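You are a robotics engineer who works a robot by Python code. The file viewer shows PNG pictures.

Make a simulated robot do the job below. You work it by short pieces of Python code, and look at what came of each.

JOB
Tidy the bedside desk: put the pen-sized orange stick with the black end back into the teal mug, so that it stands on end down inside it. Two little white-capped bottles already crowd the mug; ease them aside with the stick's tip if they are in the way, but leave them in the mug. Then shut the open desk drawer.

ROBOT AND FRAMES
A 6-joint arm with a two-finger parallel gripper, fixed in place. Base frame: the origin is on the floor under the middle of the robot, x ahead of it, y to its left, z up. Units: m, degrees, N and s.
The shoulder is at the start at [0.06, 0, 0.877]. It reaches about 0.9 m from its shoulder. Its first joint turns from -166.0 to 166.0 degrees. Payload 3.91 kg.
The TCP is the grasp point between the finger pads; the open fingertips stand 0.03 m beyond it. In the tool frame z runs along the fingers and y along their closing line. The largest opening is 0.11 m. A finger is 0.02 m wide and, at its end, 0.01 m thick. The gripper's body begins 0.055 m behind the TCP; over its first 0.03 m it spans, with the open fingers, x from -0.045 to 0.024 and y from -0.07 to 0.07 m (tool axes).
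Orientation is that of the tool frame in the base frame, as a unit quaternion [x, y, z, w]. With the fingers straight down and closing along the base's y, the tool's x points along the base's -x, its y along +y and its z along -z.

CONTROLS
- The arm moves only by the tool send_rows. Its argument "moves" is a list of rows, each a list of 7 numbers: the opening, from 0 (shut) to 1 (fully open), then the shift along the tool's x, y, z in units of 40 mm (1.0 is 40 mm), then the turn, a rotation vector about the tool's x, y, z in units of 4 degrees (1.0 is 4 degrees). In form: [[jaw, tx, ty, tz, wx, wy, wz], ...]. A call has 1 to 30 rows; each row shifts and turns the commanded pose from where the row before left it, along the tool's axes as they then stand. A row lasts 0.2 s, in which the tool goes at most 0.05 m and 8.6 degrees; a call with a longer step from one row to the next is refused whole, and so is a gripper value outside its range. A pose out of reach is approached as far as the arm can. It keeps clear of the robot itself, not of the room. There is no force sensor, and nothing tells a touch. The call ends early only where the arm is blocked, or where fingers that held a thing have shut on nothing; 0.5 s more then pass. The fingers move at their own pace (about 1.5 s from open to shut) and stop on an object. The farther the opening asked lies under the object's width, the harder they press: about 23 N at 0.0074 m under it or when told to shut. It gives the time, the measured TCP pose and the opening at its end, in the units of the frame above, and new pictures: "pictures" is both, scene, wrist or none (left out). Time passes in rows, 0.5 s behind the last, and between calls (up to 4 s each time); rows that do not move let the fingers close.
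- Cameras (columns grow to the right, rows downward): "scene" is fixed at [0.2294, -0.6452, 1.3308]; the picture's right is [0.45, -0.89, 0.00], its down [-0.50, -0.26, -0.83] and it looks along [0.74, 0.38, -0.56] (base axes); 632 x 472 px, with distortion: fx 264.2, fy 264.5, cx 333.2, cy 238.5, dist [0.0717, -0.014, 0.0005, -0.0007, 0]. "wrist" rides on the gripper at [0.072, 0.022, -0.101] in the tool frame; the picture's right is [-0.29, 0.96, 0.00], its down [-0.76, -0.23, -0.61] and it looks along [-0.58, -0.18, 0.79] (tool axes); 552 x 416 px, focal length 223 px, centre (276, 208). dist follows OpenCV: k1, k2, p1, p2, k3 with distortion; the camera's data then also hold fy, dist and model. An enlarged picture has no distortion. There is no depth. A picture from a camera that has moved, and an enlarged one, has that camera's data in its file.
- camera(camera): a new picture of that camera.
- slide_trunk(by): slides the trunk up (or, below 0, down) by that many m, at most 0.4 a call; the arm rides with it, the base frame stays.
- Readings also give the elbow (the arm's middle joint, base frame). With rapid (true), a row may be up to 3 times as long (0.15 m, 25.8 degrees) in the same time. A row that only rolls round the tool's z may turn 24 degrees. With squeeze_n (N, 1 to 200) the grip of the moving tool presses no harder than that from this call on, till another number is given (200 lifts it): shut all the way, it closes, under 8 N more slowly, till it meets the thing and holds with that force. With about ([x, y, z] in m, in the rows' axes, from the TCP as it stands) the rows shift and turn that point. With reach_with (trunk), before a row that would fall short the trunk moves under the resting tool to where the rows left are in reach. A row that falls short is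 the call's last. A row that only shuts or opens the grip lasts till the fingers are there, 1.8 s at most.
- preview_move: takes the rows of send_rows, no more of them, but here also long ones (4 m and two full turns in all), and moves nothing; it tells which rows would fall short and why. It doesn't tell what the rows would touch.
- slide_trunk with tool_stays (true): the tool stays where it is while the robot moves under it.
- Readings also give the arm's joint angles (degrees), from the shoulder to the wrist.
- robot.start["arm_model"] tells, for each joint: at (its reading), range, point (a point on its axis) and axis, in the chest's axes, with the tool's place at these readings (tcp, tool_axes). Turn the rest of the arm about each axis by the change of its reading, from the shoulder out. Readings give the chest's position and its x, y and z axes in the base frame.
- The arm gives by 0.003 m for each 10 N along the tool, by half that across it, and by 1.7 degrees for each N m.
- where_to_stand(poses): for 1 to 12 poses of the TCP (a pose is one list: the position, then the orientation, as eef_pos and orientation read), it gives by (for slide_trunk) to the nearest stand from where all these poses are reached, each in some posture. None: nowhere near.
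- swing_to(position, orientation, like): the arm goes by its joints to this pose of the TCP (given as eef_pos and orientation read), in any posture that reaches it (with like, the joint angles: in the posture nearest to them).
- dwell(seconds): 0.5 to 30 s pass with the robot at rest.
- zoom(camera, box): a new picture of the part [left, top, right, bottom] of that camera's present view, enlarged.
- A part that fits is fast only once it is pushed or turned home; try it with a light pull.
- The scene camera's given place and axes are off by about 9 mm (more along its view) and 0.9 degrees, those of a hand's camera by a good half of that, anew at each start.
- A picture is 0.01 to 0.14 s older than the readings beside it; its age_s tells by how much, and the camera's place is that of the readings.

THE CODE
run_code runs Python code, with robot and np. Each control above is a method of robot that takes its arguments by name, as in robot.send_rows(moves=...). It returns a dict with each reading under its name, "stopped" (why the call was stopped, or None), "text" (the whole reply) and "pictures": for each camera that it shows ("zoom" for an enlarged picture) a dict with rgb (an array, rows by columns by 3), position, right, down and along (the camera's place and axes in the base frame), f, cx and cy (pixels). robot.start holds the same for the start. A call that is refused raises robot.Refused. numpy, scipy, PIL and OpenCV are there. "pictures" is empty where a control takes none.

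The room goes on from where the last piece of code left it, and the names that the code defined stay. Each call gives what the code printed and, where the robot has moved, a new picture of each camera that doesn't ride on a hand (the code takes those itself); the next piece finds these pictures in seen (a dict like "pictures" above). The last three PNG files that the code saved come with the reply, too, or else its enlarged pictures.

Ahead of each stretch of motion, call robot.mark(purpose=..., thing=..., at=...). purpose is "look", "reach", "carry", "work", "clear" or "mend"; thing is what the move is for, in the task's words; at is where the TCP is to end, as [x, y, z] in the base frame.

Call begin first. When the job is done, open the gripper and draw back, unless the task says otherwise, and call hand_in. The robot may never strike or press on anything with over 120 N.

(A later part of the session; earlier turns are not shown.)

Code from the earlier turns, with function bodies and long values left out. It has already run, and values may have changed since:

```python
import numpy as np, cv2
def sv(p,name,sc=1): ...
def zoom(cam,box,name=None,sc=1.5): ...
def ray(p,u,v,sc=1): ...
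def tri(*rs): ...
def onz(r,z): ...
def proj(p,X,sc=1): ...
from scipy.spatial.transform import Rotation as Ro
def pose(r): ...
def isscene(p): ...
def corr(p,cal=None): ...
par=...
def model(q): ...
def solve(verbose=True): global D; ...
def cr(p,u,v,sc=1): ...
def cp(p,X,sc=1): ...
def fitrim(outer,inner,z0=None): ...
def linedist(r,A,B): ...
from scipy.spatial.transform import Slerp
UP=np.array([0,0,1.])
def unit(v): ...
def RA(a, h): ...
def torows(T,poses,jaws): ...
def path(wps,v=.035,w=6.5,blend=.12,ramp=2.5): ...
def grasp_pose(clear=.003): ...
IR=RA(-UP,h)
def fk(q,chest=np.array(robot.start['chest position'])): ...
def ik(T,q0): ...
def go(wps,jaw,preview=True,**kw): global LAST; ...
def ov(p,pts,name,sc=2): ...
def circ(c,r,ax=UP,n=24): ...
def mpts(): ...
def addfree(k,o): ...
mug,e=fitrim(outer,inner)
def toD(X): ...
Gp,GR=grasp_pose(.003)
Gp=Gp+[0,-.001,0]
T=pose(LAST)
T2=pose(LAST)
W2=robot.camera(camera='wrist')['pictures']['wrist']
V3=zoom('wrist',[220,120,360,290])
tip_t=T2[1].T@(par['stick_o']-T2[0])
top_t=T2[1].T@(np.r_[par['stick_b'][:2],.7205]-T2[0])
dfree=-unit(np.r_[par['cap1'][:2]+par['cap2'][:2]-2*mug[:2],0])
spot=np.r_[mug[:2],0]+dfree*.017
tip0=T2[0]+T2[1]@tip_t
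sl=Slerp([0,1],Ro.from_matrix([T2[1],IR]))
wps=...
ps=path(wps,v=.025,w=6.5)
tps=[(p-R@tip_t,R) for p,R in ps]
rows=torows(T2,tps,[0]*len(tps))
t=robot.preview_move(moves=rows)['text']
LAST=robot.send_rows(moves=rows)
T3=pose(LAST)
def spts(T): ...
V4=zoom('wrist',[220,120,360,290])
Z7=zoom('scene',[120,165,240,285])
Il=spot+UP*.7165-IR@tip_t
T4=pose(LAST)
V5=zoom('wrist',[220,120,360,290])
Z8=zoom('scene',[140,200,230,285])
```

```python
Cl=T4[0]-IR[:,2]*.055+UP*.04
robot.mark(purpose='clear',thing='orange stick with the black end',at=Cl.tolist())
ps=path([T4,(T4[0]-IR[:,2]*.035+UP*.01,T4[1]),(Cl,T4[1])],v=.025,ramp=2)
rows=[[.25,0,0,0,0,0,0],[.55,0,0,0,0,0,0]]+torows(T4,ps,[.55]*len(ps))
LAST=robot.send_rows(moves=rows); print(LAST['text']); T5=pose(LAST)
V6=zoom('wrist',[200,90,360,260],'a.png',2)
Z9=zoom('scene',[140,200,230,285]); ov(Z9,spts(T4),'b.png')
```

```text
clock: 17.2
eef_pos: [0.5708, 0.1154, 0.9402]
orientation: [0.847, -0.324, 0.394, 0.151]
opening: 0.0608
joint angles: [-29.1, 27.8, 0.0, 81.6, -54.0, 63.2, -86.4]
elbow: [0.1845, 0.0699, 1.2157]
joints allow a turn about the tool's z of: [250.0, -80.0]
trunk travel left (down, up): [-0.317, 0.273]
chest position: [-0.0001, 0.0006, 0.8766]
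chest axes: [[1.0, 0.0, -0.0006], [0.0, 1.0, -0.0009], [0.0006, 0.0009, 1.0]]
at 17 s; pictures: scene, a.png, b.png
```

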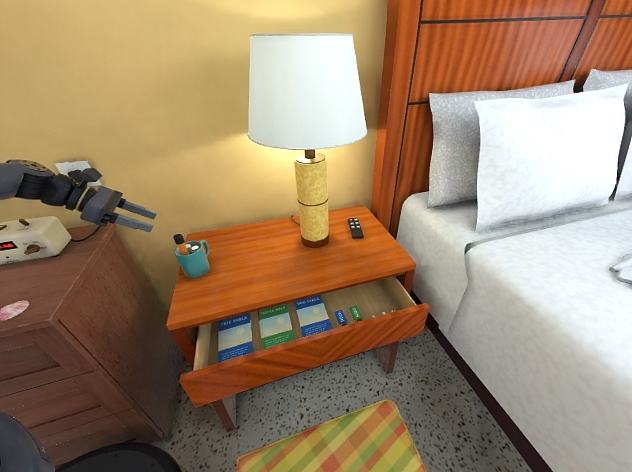

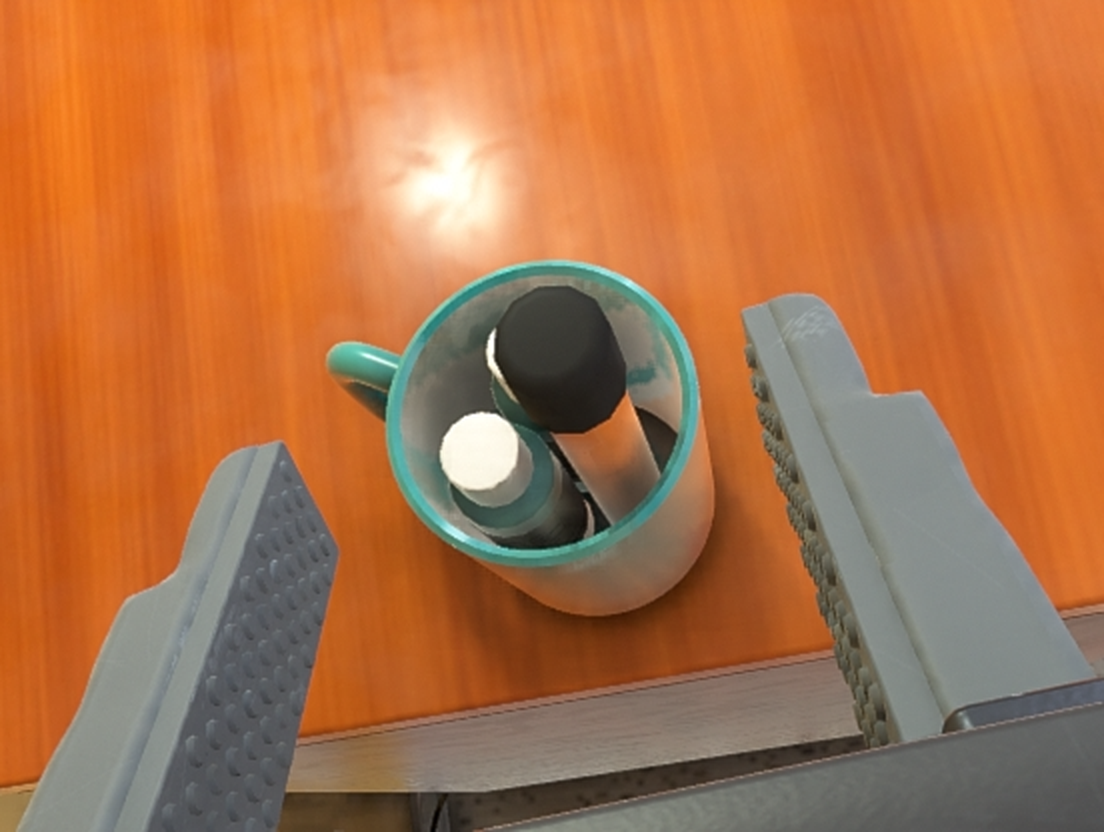

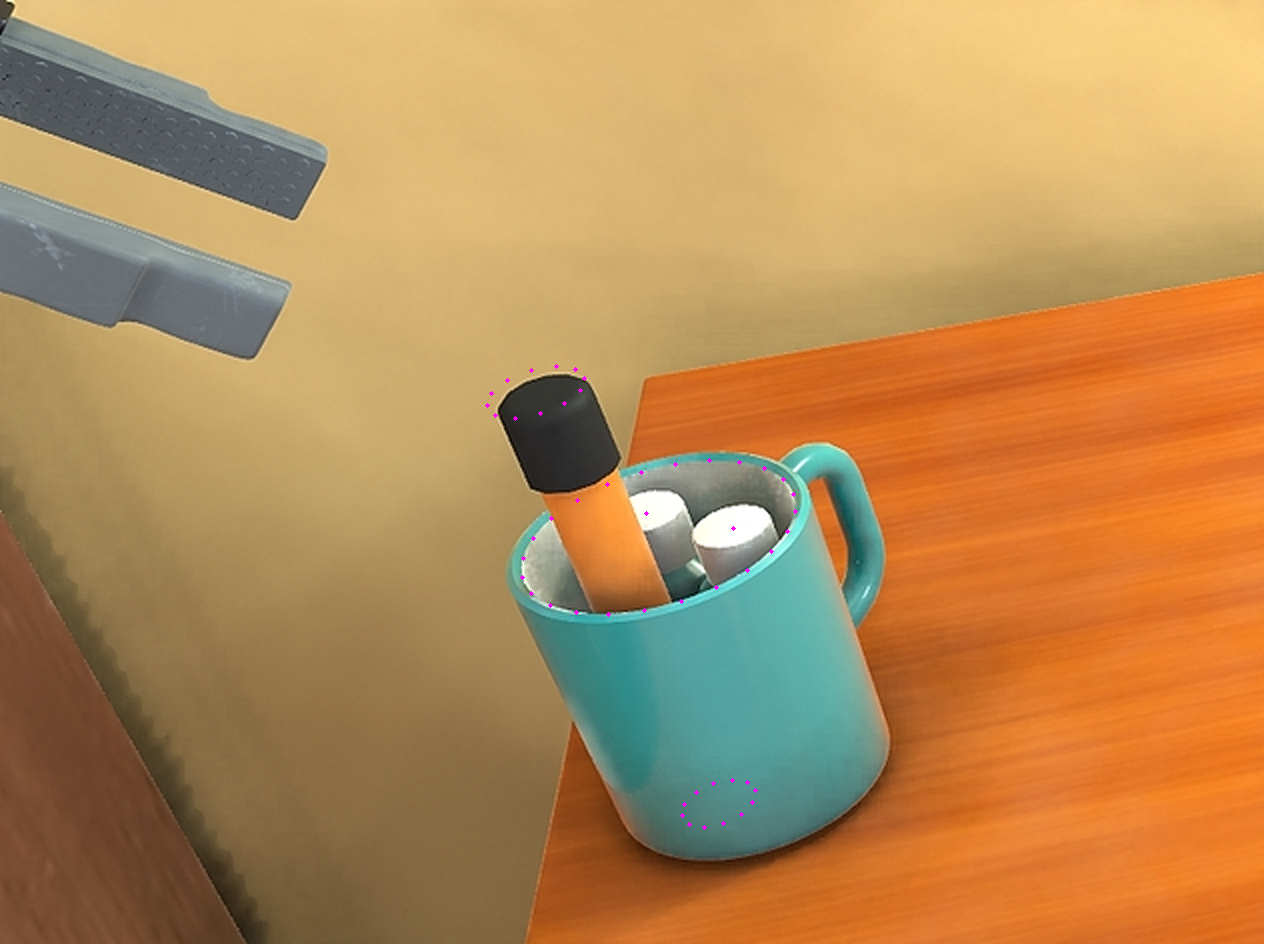

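```python
Z10=zoom('scene',[345,270,435,340],'a.png',2)
n_=unit(D(0,1,0)-D(0,0,0)); u_=unit(D(1,0,0)-D(0,0,0))
b=np.radians(42); hh=unit(n_+u_*np.tan(np.radians(10)))
zt=hh*np.cos(b)-UP*np.sin(b); xt=-hh*np.sin(b)-UP*np.cos(b); PR=np.stack([xt,np.cross(zt,xt),zt],1)
cs=np.array([[x,y,.03] for x in(-.01,.01) for y in (-.01,.01)]); lead=cs[np.argmax(cs@PR.T@n_)]; print(lead,PR@lead@n_)
def PP(t,z=.615,s=.36): return D(s,t,z)-PR@lead
sl=Slerp([0,1],Ro.from_matrix([T5[1],PR]))
wps=[(np.array([.55,-.06,.94]),sl(.33).as_matrix()),(PP(-.19,.76,.33),sl(.92).as_matrix()),(PP(-.175),PR)]
ps=path([T5]+wps,v=.04,blend=.1)
hand=np.array([[x,y,.03] for x in(-.01,.01) for y in (-.01,.01)]+[[x,y,-.055] for x in(-.045,.024) for y in (-.07,.07)]+[[.1,.03,-.1]])
q=np.array(LAST['joint angles'])
for T in ps+[(PP(-.07),PR),(PP(.006),PR)]:
    q=ik(T,q); H=np.array([toD(T[0]+T[1]@x) for x in hand]); f=fk(q)[2]
    print(toD(T[0]),'zmin %.3f tmax %.3f'%(H[:,2].min(),H[:,1].max()),q.round(0),toD(f[3]),toD(f[5]))
print(robot.preview_move(moves=torows(T5,ps+[(PP(.006),PR)],[0]*40))['text'])
```

```text
[-0.01  0.01  0.03] 0.030281775438100202
[-0.0107  0.1827  0.9402] zmin 0.913 tmax 0.251 [-28.  28.  -0.  82. -53.  63. -86.] [-0.2527 -0.1206  1.2135] [-0.1657  0.1741  1.0741]
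[-0.001   0.1704  0.9402] zmin 0.912 tmax 0.240 [-26.  26.   0.  83. -51.  61. -86.] [-0.25   -0.13    1.2168] [-0.1513  0.1619  1.0794]
[0.0152 0.1499 0.9401] zmin 0.910 tmax 0.223 [-22.  24.   0.  84. -47.  59. -85.] [-0.2462 -0.145   1.2215] [-0.1268  0.1407  1.0878]
[0.0314 0.1294 0.9401] zmin 0.909 tmax 0.205 [-18.  22.   0.  85. -42.  56. -86.] [-0.2432 -0.1591  1.2253] [-0.1019  0.1184  1.0955]
[0.0476 0.1089 0.9401] zmin 0.908 tmax 0.186 [-13.  21.   0.  86. -37.  54. -88.] [-0.2407 -0.1717  1.2282] [-0.0767  0.095   1.1026]
[0.0639 0.0883 0.9397] zmin 0.907 tmax 0.165 [ -8.  19.   0.  87. -31.  52. -90.] [-0.2381 -0.1825  1.2302] [-0.0512  0.0706  1.1084]
[0.0808 0.0675 0.9368] zmin 0.904 tmax 0.144 [ -3.  19.   0.  87. -24.  50. -93.] [-0.2344 -0.1908  1.2313] [-0.0249  0.0448  1.111 ]
[0.0985 0.0463 0.9312] zmin 0.898 tmax 0.121 [  2.  19.   0.  87. -17.  49. -97.] [-0.2285 -0.1966  1.2313] [0.002  0.0177 1.1098]
[0.1169 0.0247 0.9227] zmin 0.890 tmax 0.097 [   8.   19.    0.   87.  -10.   47. -101.] [-0.2195 -0.2005  1.2302] [ 0.0295 -0.0105  1.1048]
[0.136  0.0028 0.9115] zmin 0.879 tmax 0.071 [  13.   21.    0.   87.   -2.   46. -106.] [-0.2067 -0.2032  1.2277] [ 0.0574 -0.0399  1.0959]
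[ 0.1557 -0.0194  0.8979] zmin 0.866 tmax 0.044 [  19.   23.    0.   86.    6.   46. -110.] [-0.1899 -0.2058  1.2235] [ 0.0856 -0.0702  1.0837]
[ 0.1755 -0.0416  0.884 ] zmin 0.852 tmax 0.017 [  24.   26.    0.   85.   13.   47. -115.] [-0.1701 -0.2095  1.2176] [ 0.1134 -0.1012  1.0701]
[ 0.1953 -0.0638  0.8702] zmin 0.838 tmax -0.012 [  29.   29.    0.   83.   19.   48. -118.] [-0.148  -0.215   1.2095] [ 0.1406 -0.1326  1.0554]
[ 0.2151 -0.086   0.8563] zmin 0.823 tmax -0.041 [  34.   33.   -0.   80.   25.   51. -121.] [-0.1244 -0.2227  1.1991] [ 0.1671 -0.1643  1.0396]
[ 0.2349 -0.1082  0.8425] zmin 0.809 tmax -0.071 [  38.   37.   -0.   77.   30.   54. -122.] [-0.1001 -0.2326  1.1862] [ 0.1928 -0.1963  1.0227]
[ 0.2547 -0.1304  0.8286] zmin 0.796 tmax -0.101 [  42.   41.    0.   73.   34.   57. -123.] [-0.0759 -0.2445  1.1704] [ 0.2177 -0.2284  1.0049]
[ 0.2745 -0.1527  0.8148] zmin 0.782 tmax -0.127 [  46.   46.    0.   68.   37.   61. -122.] [-0.0523 -0.2582  1.1517] [ 0.2417 -0.2605  0.986 ]
[ 0.2941 -0.1744  0.8005] zmin 0.768 tmax -0.148 [  49.   51.    0.   63.   40.   65. -120.] [-0.0298 -0.2731  1.1298] [ 0.2644 -0.2918  0.9659]
[ 0.3117 -0.1916  0.7819] zmin 0.751 tmax -0.165 [  51.   56.   -0.   58.   42.   68. -118.] [-0.0093 -0.2864  1.1051] [ 0.2841 -0.3175  0.9413]
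[ 0.3269 -0.2037  0.7585] zmin 0.728 tmax -0.176 [  53.   61.   -0.   53.   45.   70. -116.] [ 0.0093 -0.2973  1.0781] [ 0.3004 -0.3367  0.9122]
[ 0.3397 -0.2104  0.73  ] zmin 0.700 tmax -0.182 [  54.   67.   -0.   49.   47.   71. -115.] [ 0.0258 -0.3052  1.0487] [ 0.3137 -0.3493  0.8785]
[ 0.3504 -0.2125  0.6971] zmin 0.668 tmax -0.183 [  54.   72.   -0.   44.   49.   71. -113.] [ 0.0403 -0.3102  1.0169] [ 0.3245 -0.3562  0.841 ]
[ 0.3584 -0.2085  0.6585] zmin 0.630 tmax -0.179 [  54.   78.   -0.   40.   51.   71. -112.] [ 0.0527 -0.3113  0.9822] [ 0.3322 -0.3558  0.7986]
[ 0.3632 -0.2061  0.6354] zmin 0.608 tmax -0.176 [  54.   82.   -0.   37.   52.   71. -112.] [ 0.0588 -0.3117  0.9593] [ 0.3368 -0.3555  0.7732]
[ 0.3648 -0.2053  0.6276] zmin 0.600 tmax -0.175 [  54.   83.   -0.   35.   52.   71. -111.] [ 0.0606 -0.3118  0.9512] [ 0.3383 -0.3554  0.7647]
[ 0.3648 -0.1003  0.6276] zmin 0.600 tmax -0.070 [  45.   82.   -0.   39.   55.   63. -108.] [ 0.063  -0.253   0.9597] [ 0.3383 -0.2504  0.7647]
[ 0.3648 -0.0243  0.6276] zmin 0.600 tmax 0.006 [  38.   83.   -0.   37.   56.   59. -103.] [ 0.0614 -0.2104  0.954 ] [ 0.3383 -0.1744  0.7647]
every row is in reach
at 17 s; pictures: scene, a.png
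```

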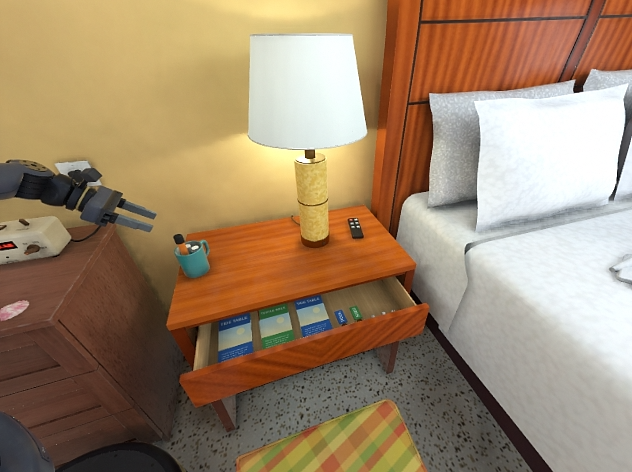

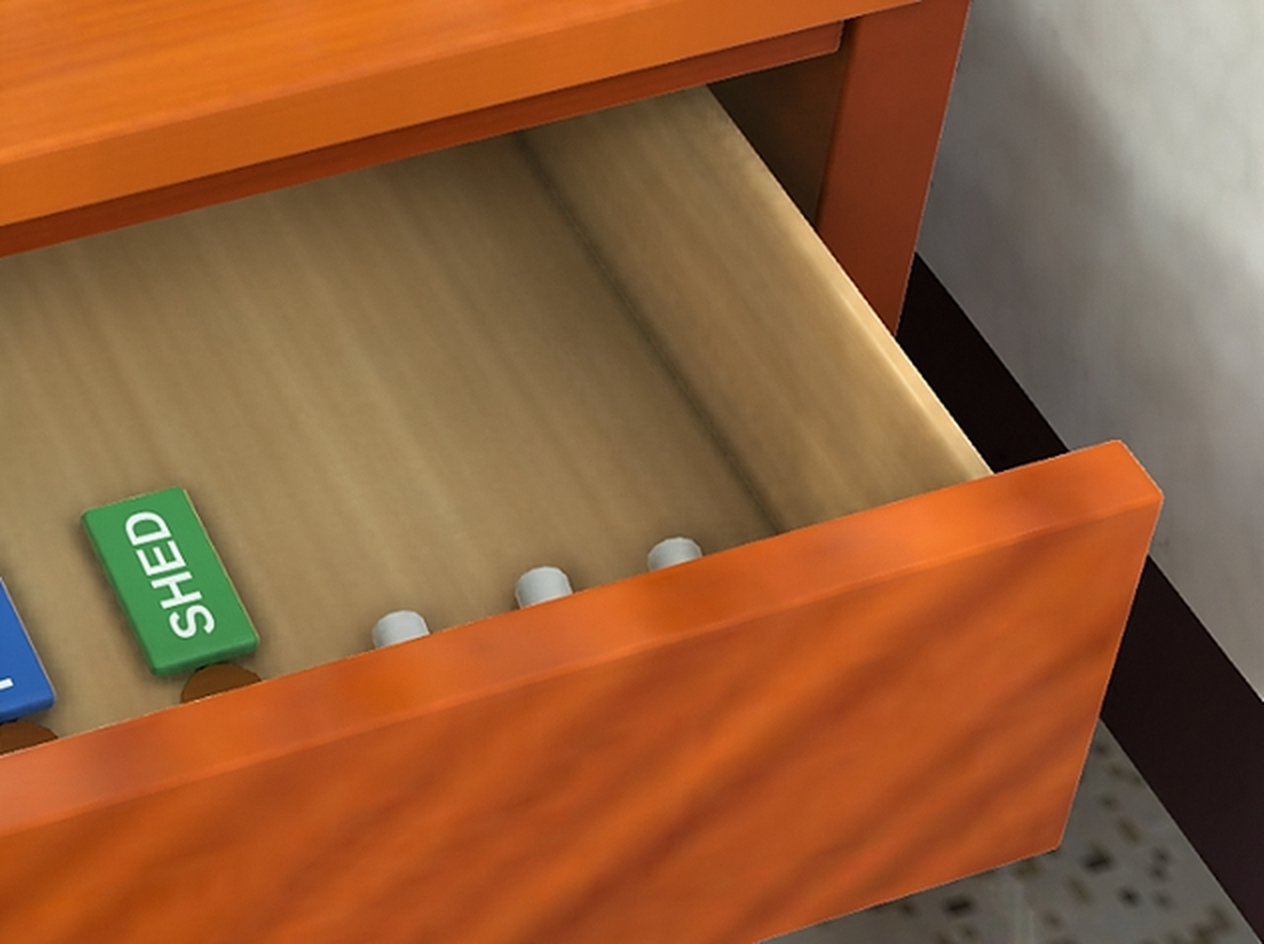

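```python
robot.mark(purpose='reach',thing='desk drawer',at=PP(-.175).tolist())
go(wps,lambda n:np.clip(np.linspace(.75,-.2,n),0,.55),v=.04,blend=.1)
T6=pose(LAST)
def dpts(t):
    i,op,zt,zb,th=par['dr']; Lw=par['desk'][4]
    return [D(s,t,z) for s in np.linspace(i,Lw-i,30) for z in (zt,zb)]+[D(s,0,par['desk'][2]) for s in np.linspace(0,Lw,30)]+[D(s,.0055,.6683) for s in np.linspace(i,Lw-i,30)]
W6=robot.camera(camera='wrist')['pictures']['wrist']; ov(W6,dpts(-par['dr'][1]),'a.png')
```

```text
25 rows
clock: 23.3
eef_pos: [0.5645, -0.4274, 0.627]
orientation: [-0.275, 0.87, 0.124, 0.39]
opening: 0.0
joint angles: [53.8, 83.3, 0.0, 34.9, 52.2, 70.9, -111.1]
elbow: [0.2733, -0.2884, 0.9487]
joints allow a turn about the tool's z of: [280.0, -60.0]
trunk travel left (down, up): [-0.317, 0.273]
chest position: [0.0004, -0.0009, 0.8765]
chest axes: [[1.0, 0.0, -0.0007], [0.0, 1.0, 0.0009], [0.0007, -0.0009, 1.0]]
err [ 0.0038  0.0023 -0.0006] [ 0.2393 -0.2157  0.1928]
at 23 s; pictures: scene, a.png
```

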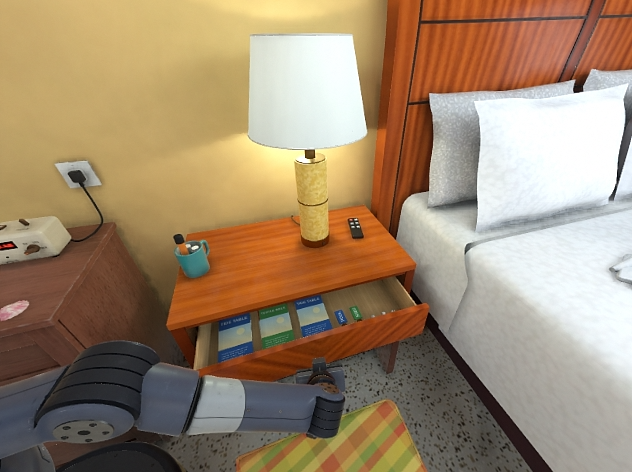

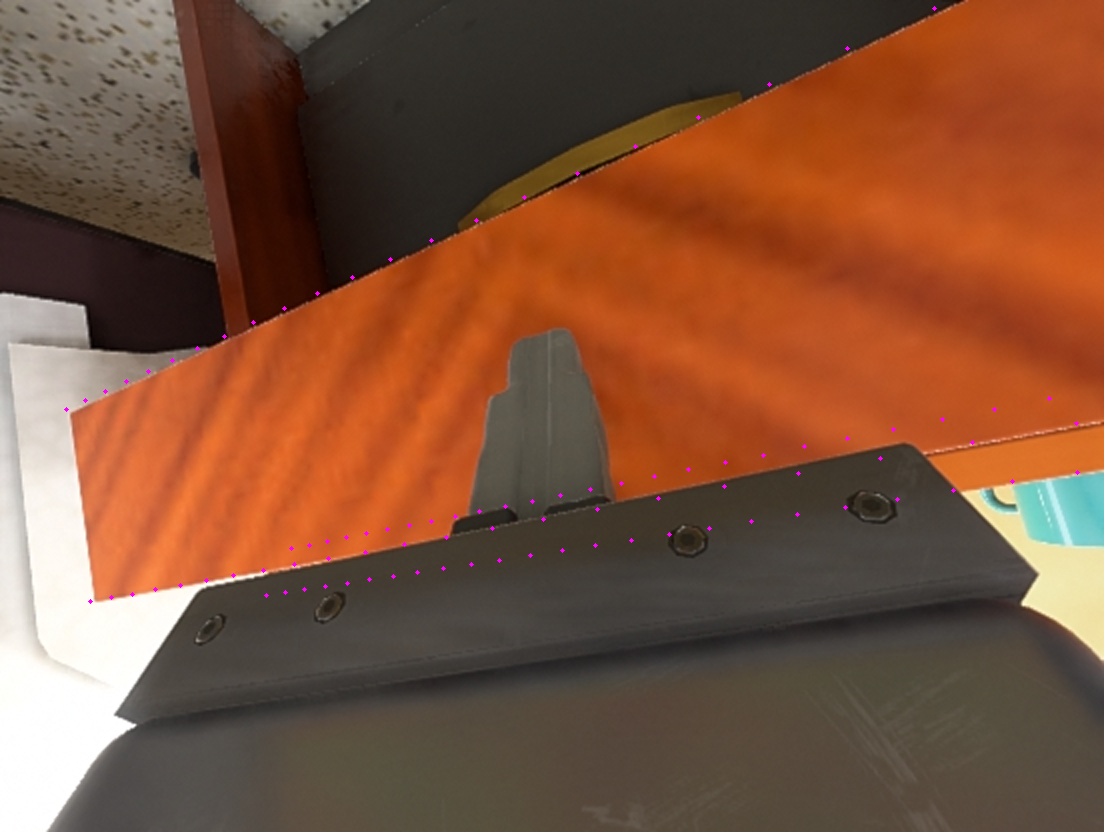

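```python
robot.mark(purpose='work',thing='desk drawer',at=PP(.004).tolist())
go([(PP(.004),PR)],0,v=.014,ramp=3.5)
T7=pose(LAST); print('lead',toD(T7[0]+T7[1]@lead))
W7=robot.camera(camera='wrist')['pictures']['wrist']; ov(W7,dpts(.0055),'a.png')
Z11=zoom('scene',[360,245,435,310]); ov(Z11,dpts(.0055),'b.png')
Z12=zoom('scene',[155,305,235,380]); ov(Z12,dpts(.0055),'c.png')
```

```text
16 rows
clock: 26.9
eef_pos: [0.6841, -0.3082, 0.6259]
orientation: [-0.274, 0.873, 0.121, 0.384]
opening: 0.0
joint angles: [38.2, 82.5, 0.0, 36.5, 55.6, 58.9, -102.5]
elbow: [0.338, -0.2185, 0.9566]
joints allow a turn about the tool's z of: [270.0, -70.0]
trunk travel left (down, up): [-0.317, 0.273]
chest position: [0.0005, -0.001, 0.8765]
chest axes: [[1.0, 0.0, -0.0009], [0.0, 1.0, 0.0009], [0.0009, -0.0009, 1.0]]
err [-0.0033 -0.0049 -0.0017] [-0.2464  0.4368 -0.0508]
lead [ 0.3611 -0.0019  0.613 ]
at 27 s; pictures: scene, a.png, b.png, c.png
```

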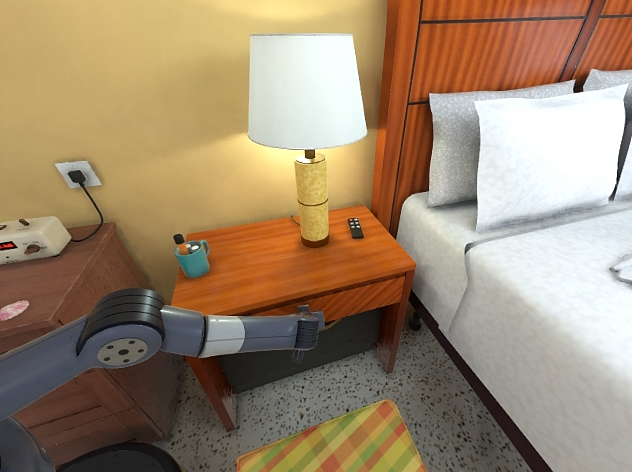

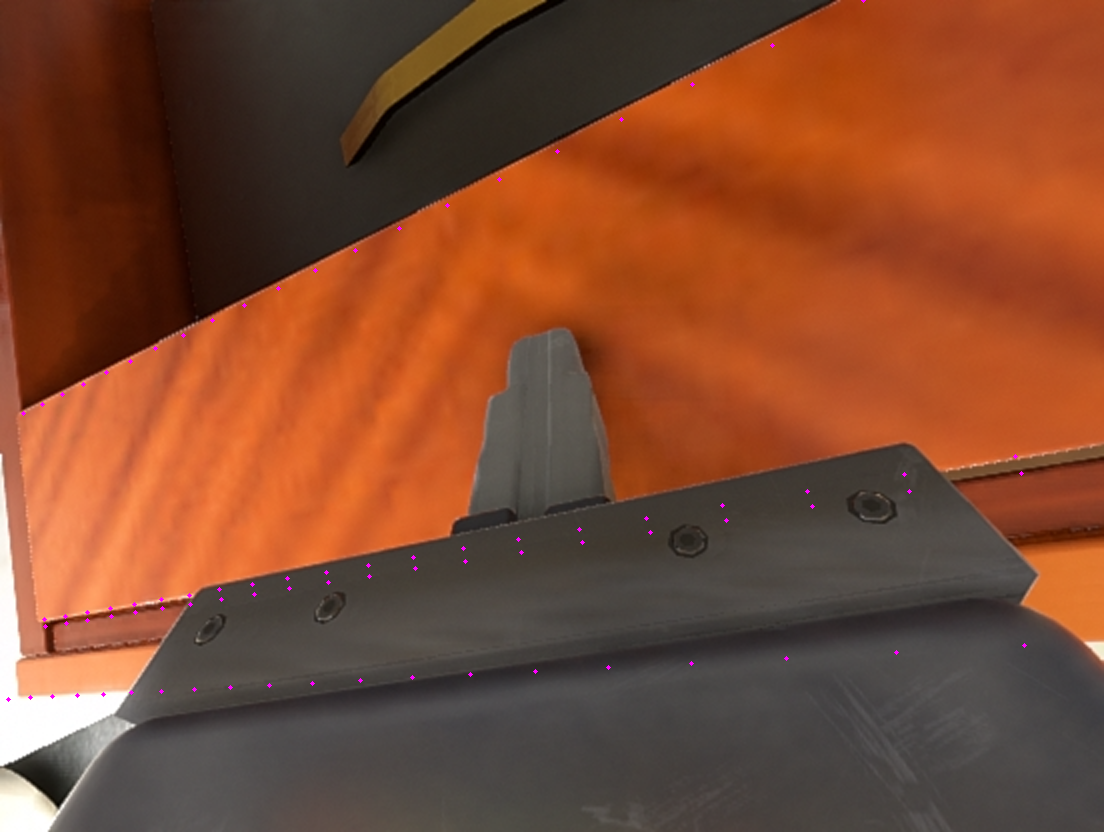

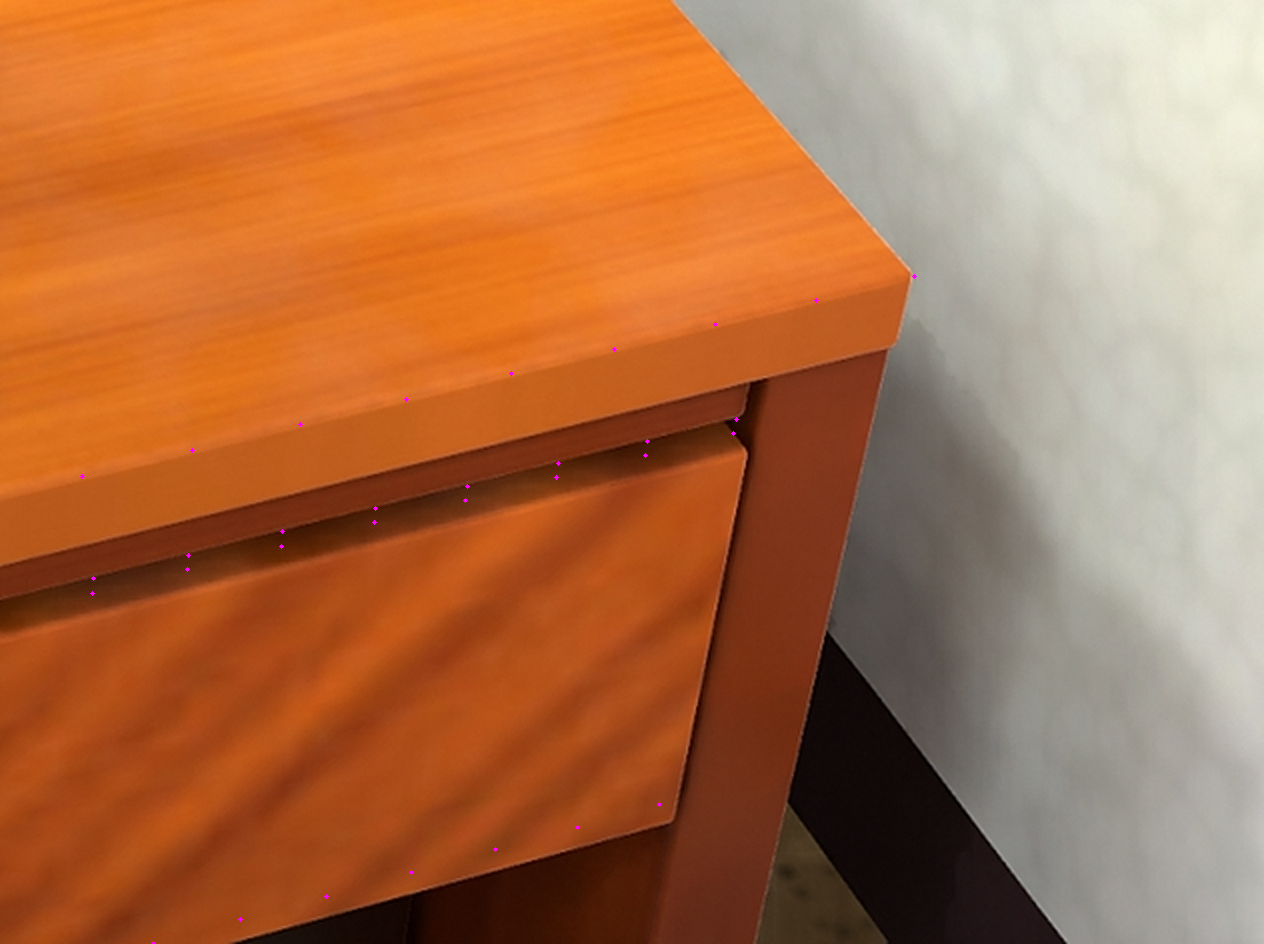

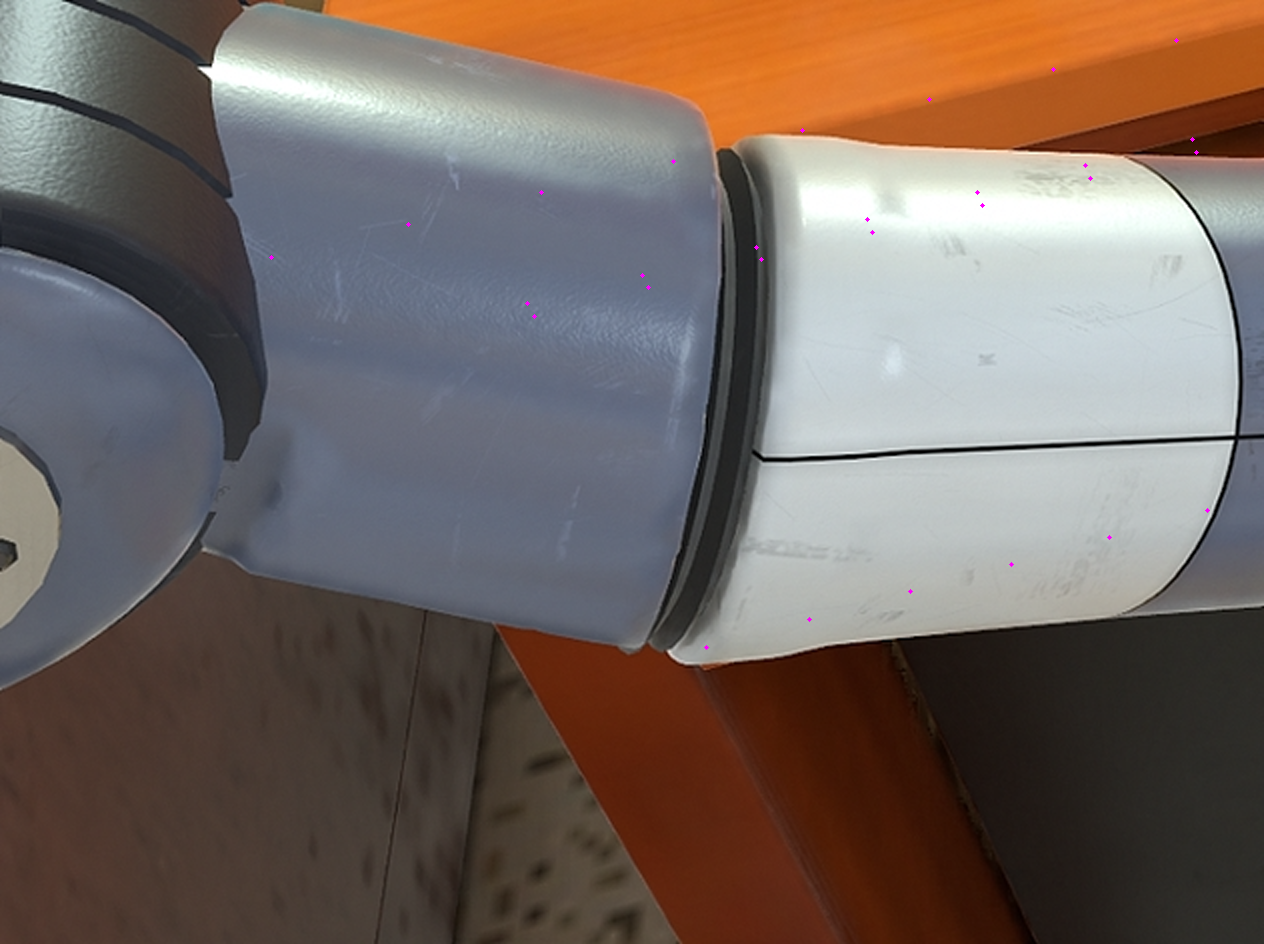

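```python
print('drawer t',toD(onz(cr(Z11,746,452,2),par['dr'][2])),toD(onz(cr(Z11,674,823,2),par['dr'][3])))
robot.mark(purpose='work',thing='desk drawer',at=(T7[0]+n_*.006).tolist())
d=T7[1].T@n_*.002/.04
LAST=robot.send_rows(moves=[[0,*d.tolist(),0,0,0]]*3); print(LAST['text'])
T8=pose(LAST); print('lead',toD(T8[0]+T8[1]@lead))
Z13=zoom('scene',[360,245,435,310]); ov(Z13,dpts(.0055),'b.png')
```

```text
drawer t [ 0.7393 -0.0013  0.6636] [ 0.7403 -0.0013  0.5299]
clock: 27.7
eef_pos: [0.6889, -0.3036, 0.6259]
orientation: [-0.273, 0.873, 0.121, 0.385]
opening: 0.0
joint angles: [37.7, 82.7, 0.0, 36.1, 55.7, 58.7, -102.1]
elbow: [0.3426, -0.219, 0.9537]
joints allow a turn about the tool's z of: [270.0, -70.0]
trunk travel left (down, up): [-0.317, 0.273]
chest position: [0.0004, -0.001, 0.8766]
chest axes: [[1.0, -0.0001, -0.0008], [0.0001, 1.0, 0.0009], [0.0008, -0.0009, 1.0]]
lead [0.3613 0.0047 0.6131]
at 28 s; pictures: scene, b.png
```

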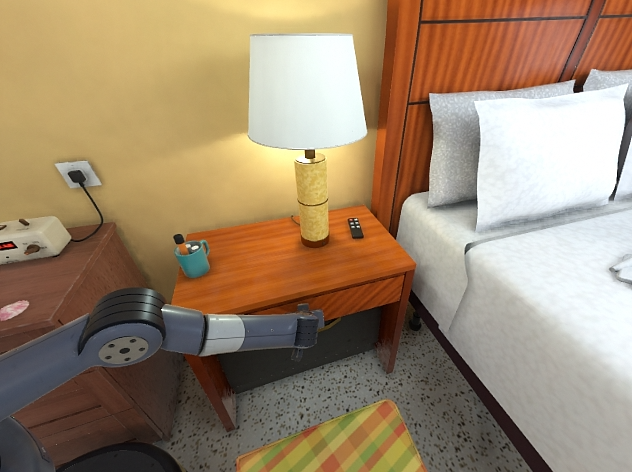

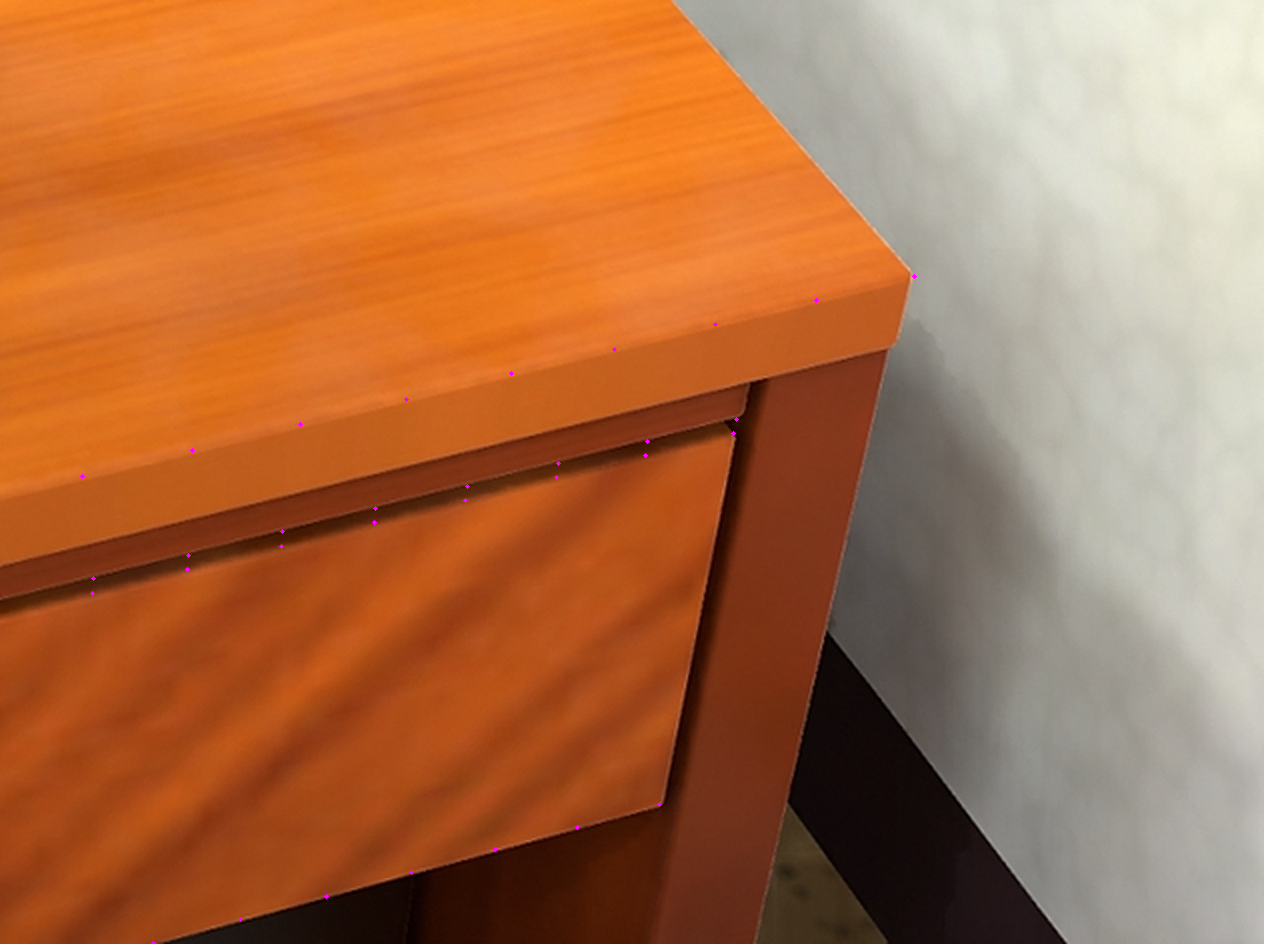

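```python
robot.mark(purpose='work',thing='desk drawer',at=(T8[0]+n_*.004).tolist())
LAST=robot.send_rows(moves=[[0,*d.tolist(),0,0,0]]*2); print(LAST['text'])
T9=pose(LAST); print('lead',toD(T9[0]+T9[1]@lead))
Z14=zoom('scene',[360,245,435,310]); ov(Z14,dpts(.0055),'b.png')
def edge_t(Z):
    g=np.asarray(Z['rgb'])[:,:,0].astype(float); out=[]
    for c in range(230,310,8):
        dv=-np.diff(g[390:455,c]); k=np.argmax(dv); w=np.clip(dv[k-1:k+2],0,None); y=390+k+.5+(w@[-1,0,1])/w.sum()
        out.append(toD(onz(cr(Z,c,y),par['dr'][3]))[1])
    return np.median(out)
print([round(edge_t(z),4) for z in (Z11,Z13,Z14)])
```

```text
clock: 28.4
eef_pos: [0.6895, -0.3018, 0.6263]
orientation: [-0.273, 0.873, 0.122, 0.385]
opening: 0.0
joint angles: [37.5, 82.8, 0.0, 36.0, 55.5, 58.7, -101.9]
elbow: [0.3435, -0.2186, 0.9497]
joints allow a turn about the tool's z of: [270.0, -70.0]
trunk travel left (down, up): [-0.317, 0.273]
chest position: [0.0001, -0.0011, 0.8765]
chest axes: [[1.0, -0.0005, -0.0005], [0.0005, 1.0, 0.001], [0.0005, -0.001, 1.0]]
lead [0.3604 0.0064 0.6135]
[np.float64(-0.0008), np.float64(0.005), np.float64(0.0063)]
at 28 s; pictures: scene, b.png
```

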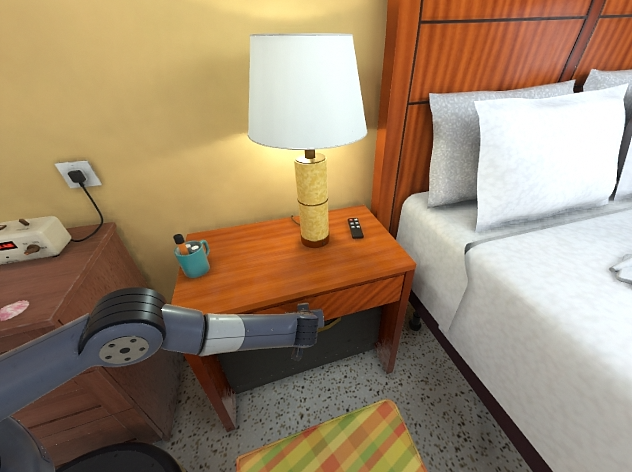

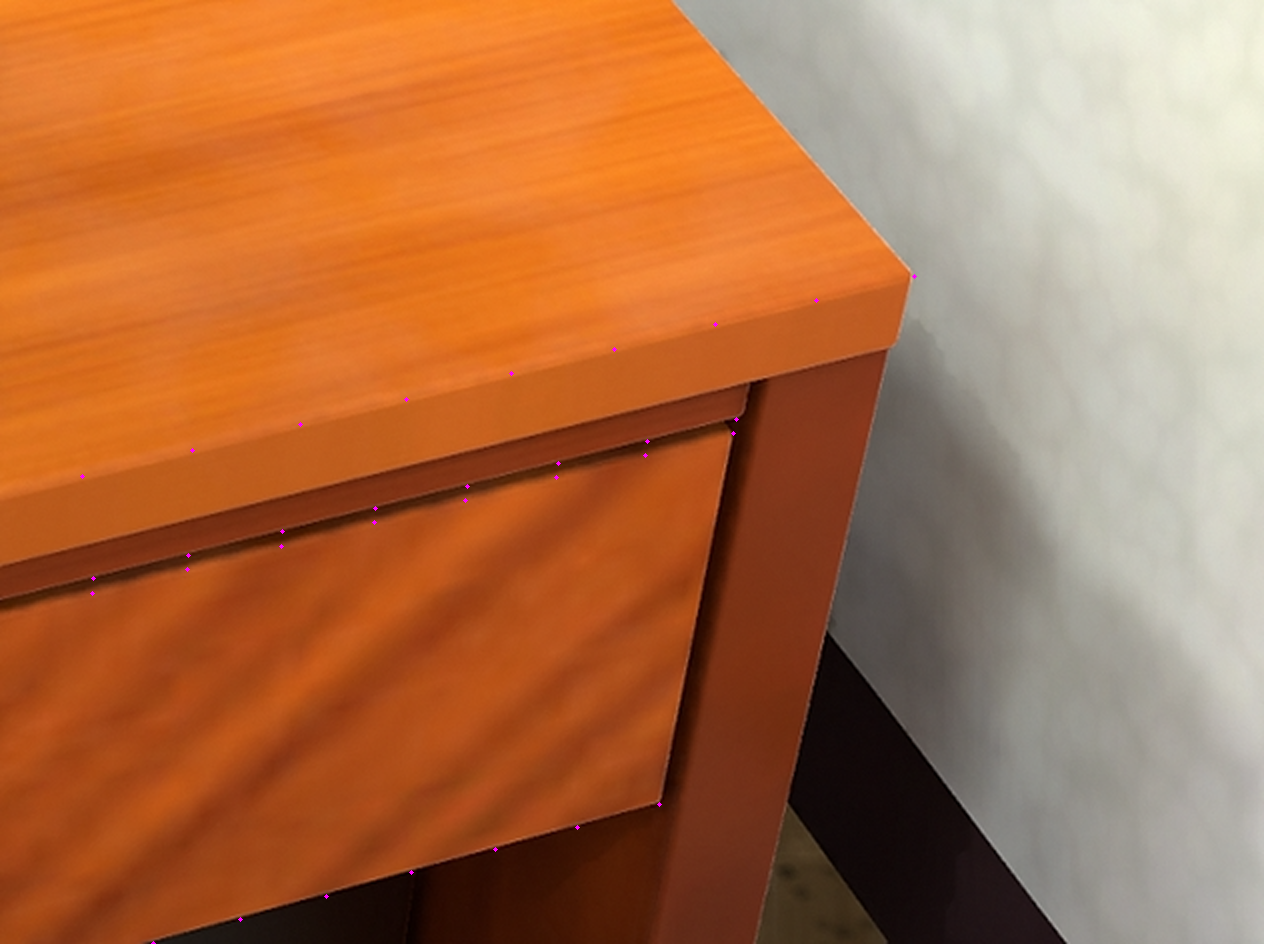

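```python
E=PP(-.13,.72,.33)
robot.mark(purpose='clear',thing='desk drawer',at=E.tolist())
go([(PP(-.05,.625),PR),(E,PR)],lambda n:np.clip(np.linspace(-.25,1.15,n),0,1),v=.028)
Z15=zoom('scene',[360,245,435,310],'a.png',1); print(edge_t(Z15))
Z16=zoom('scene',[140,200,230,285]); ov(Z16,spts(T4),'b.png')
W9=robot.camera(camera='wrist')['pictures']['wrist']; ov(W9,spts(T4),'c.png')
```

```text
10 rows
clock: 30.9
eef_pos: [0.5756, -0.3733, 0.7313]
orientation: [-0.274, 0.871, 0.122, 0.389]
opening: 0.1093
joint angles: [49.7, 65.9, 0.0, 52.0, 53.1, 68.0, -108.5]
elbow: [0.2669, -0.2447, 1.0541]
joints allow a turn about the tool's z of: [280.0, -60.0]
trunk travel left (down, up): [-0.317, 0.273]
chest position: [0.0004, -0.0008, 0.8765]
chest axes: [[1.0, 0.0, -0.0008], [0.0, 1.0, 0.0007], [0.0008, -0.0007, 1.0]]
err [ 0.0042  0.0034 -0.0013] [ 0.0386 -0.1202 -0.0134]
0.006270599560822637
at 31 s; pictures: scene, a.png, b.png, c.png
```

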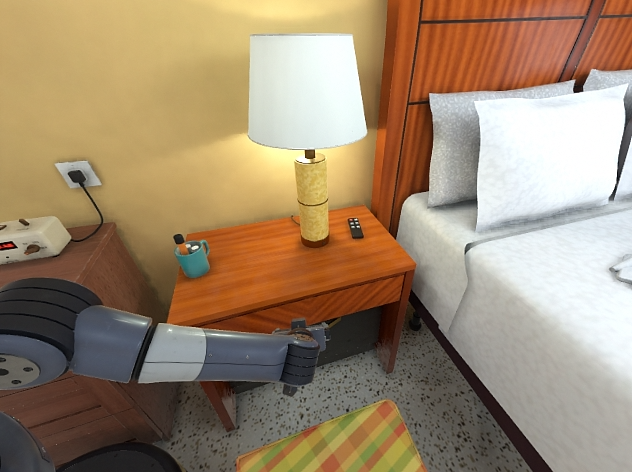

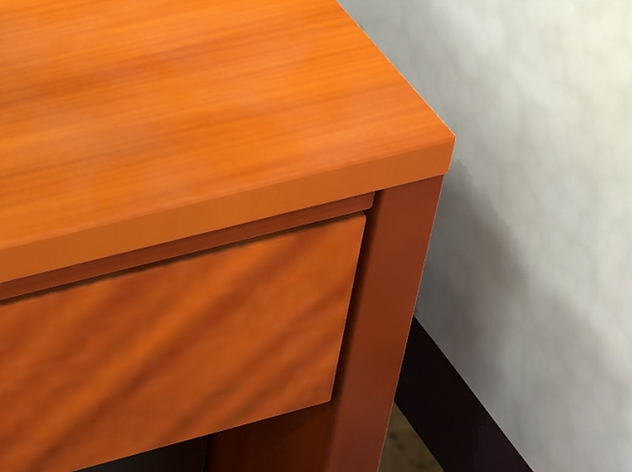

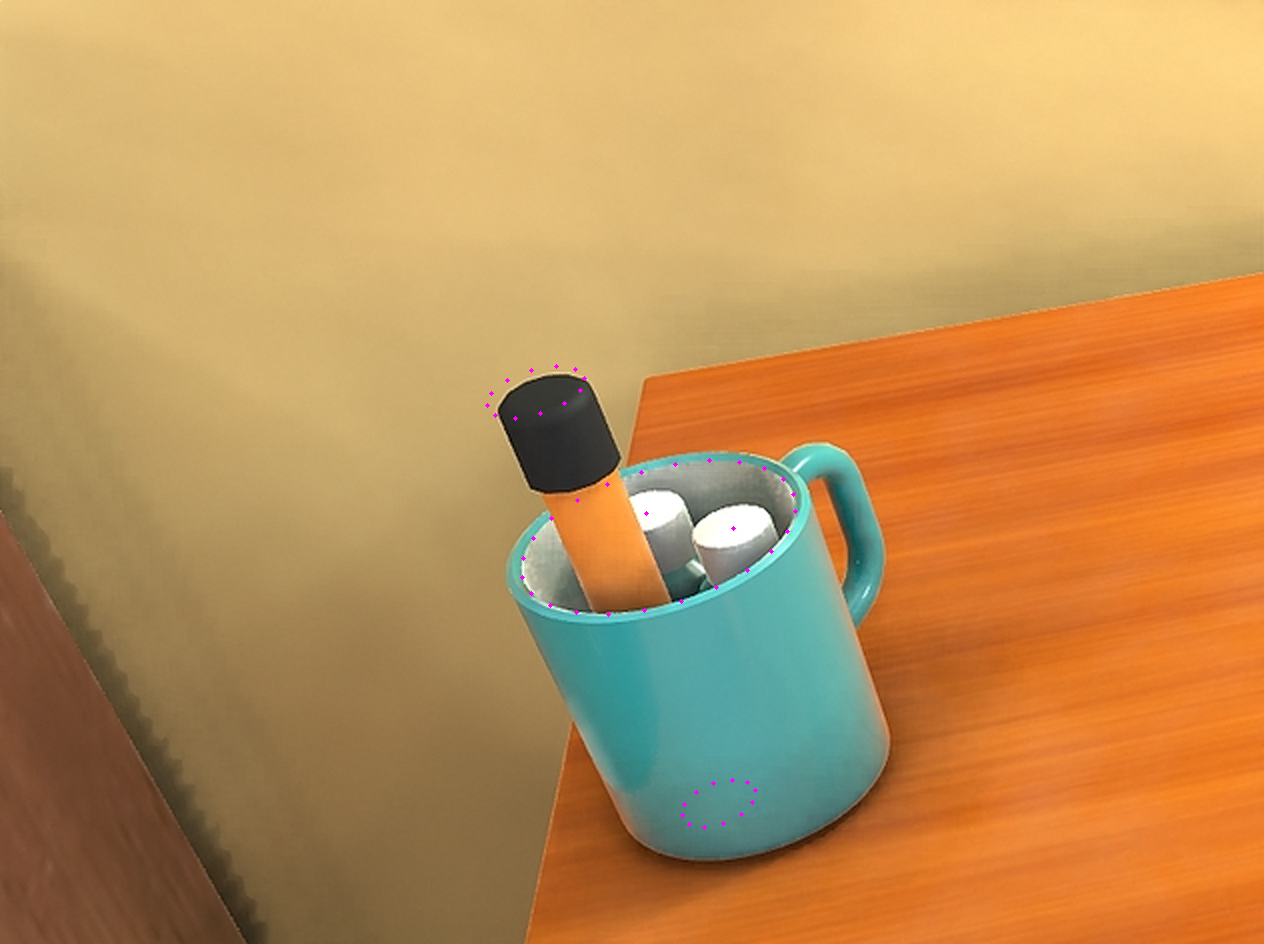

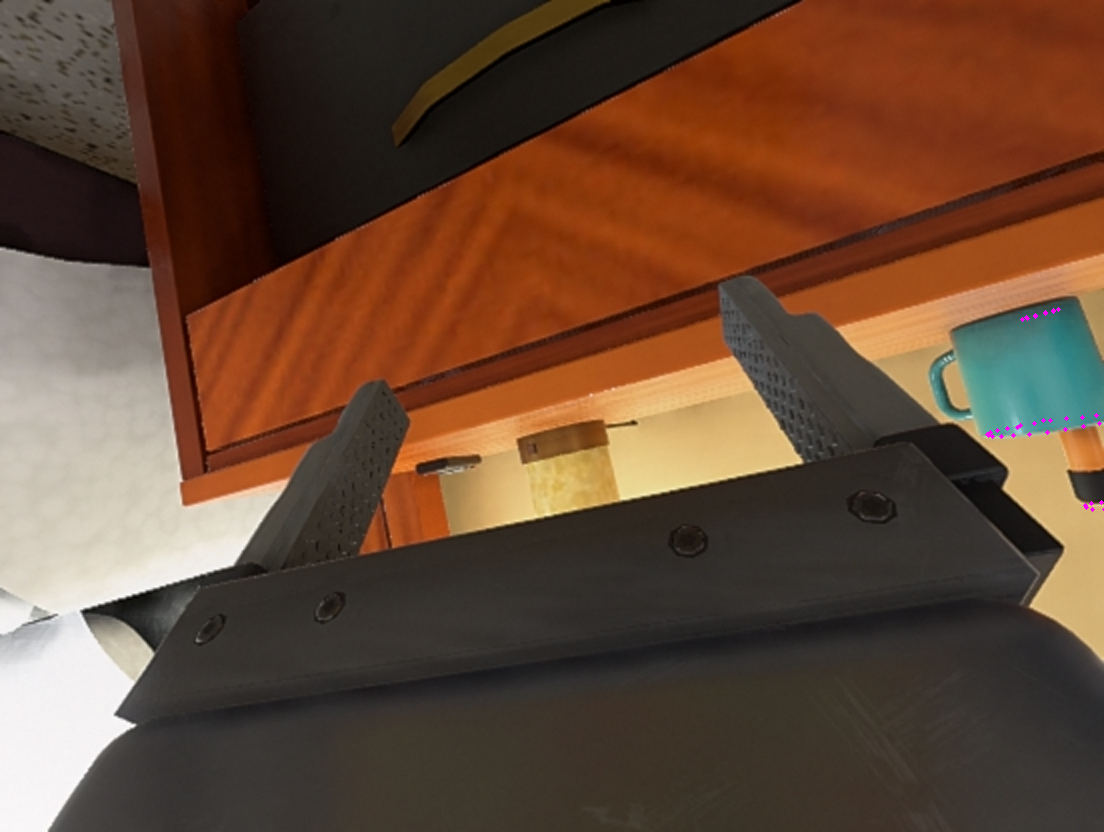

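Request:
hand_in()

```text
Handed in.
```

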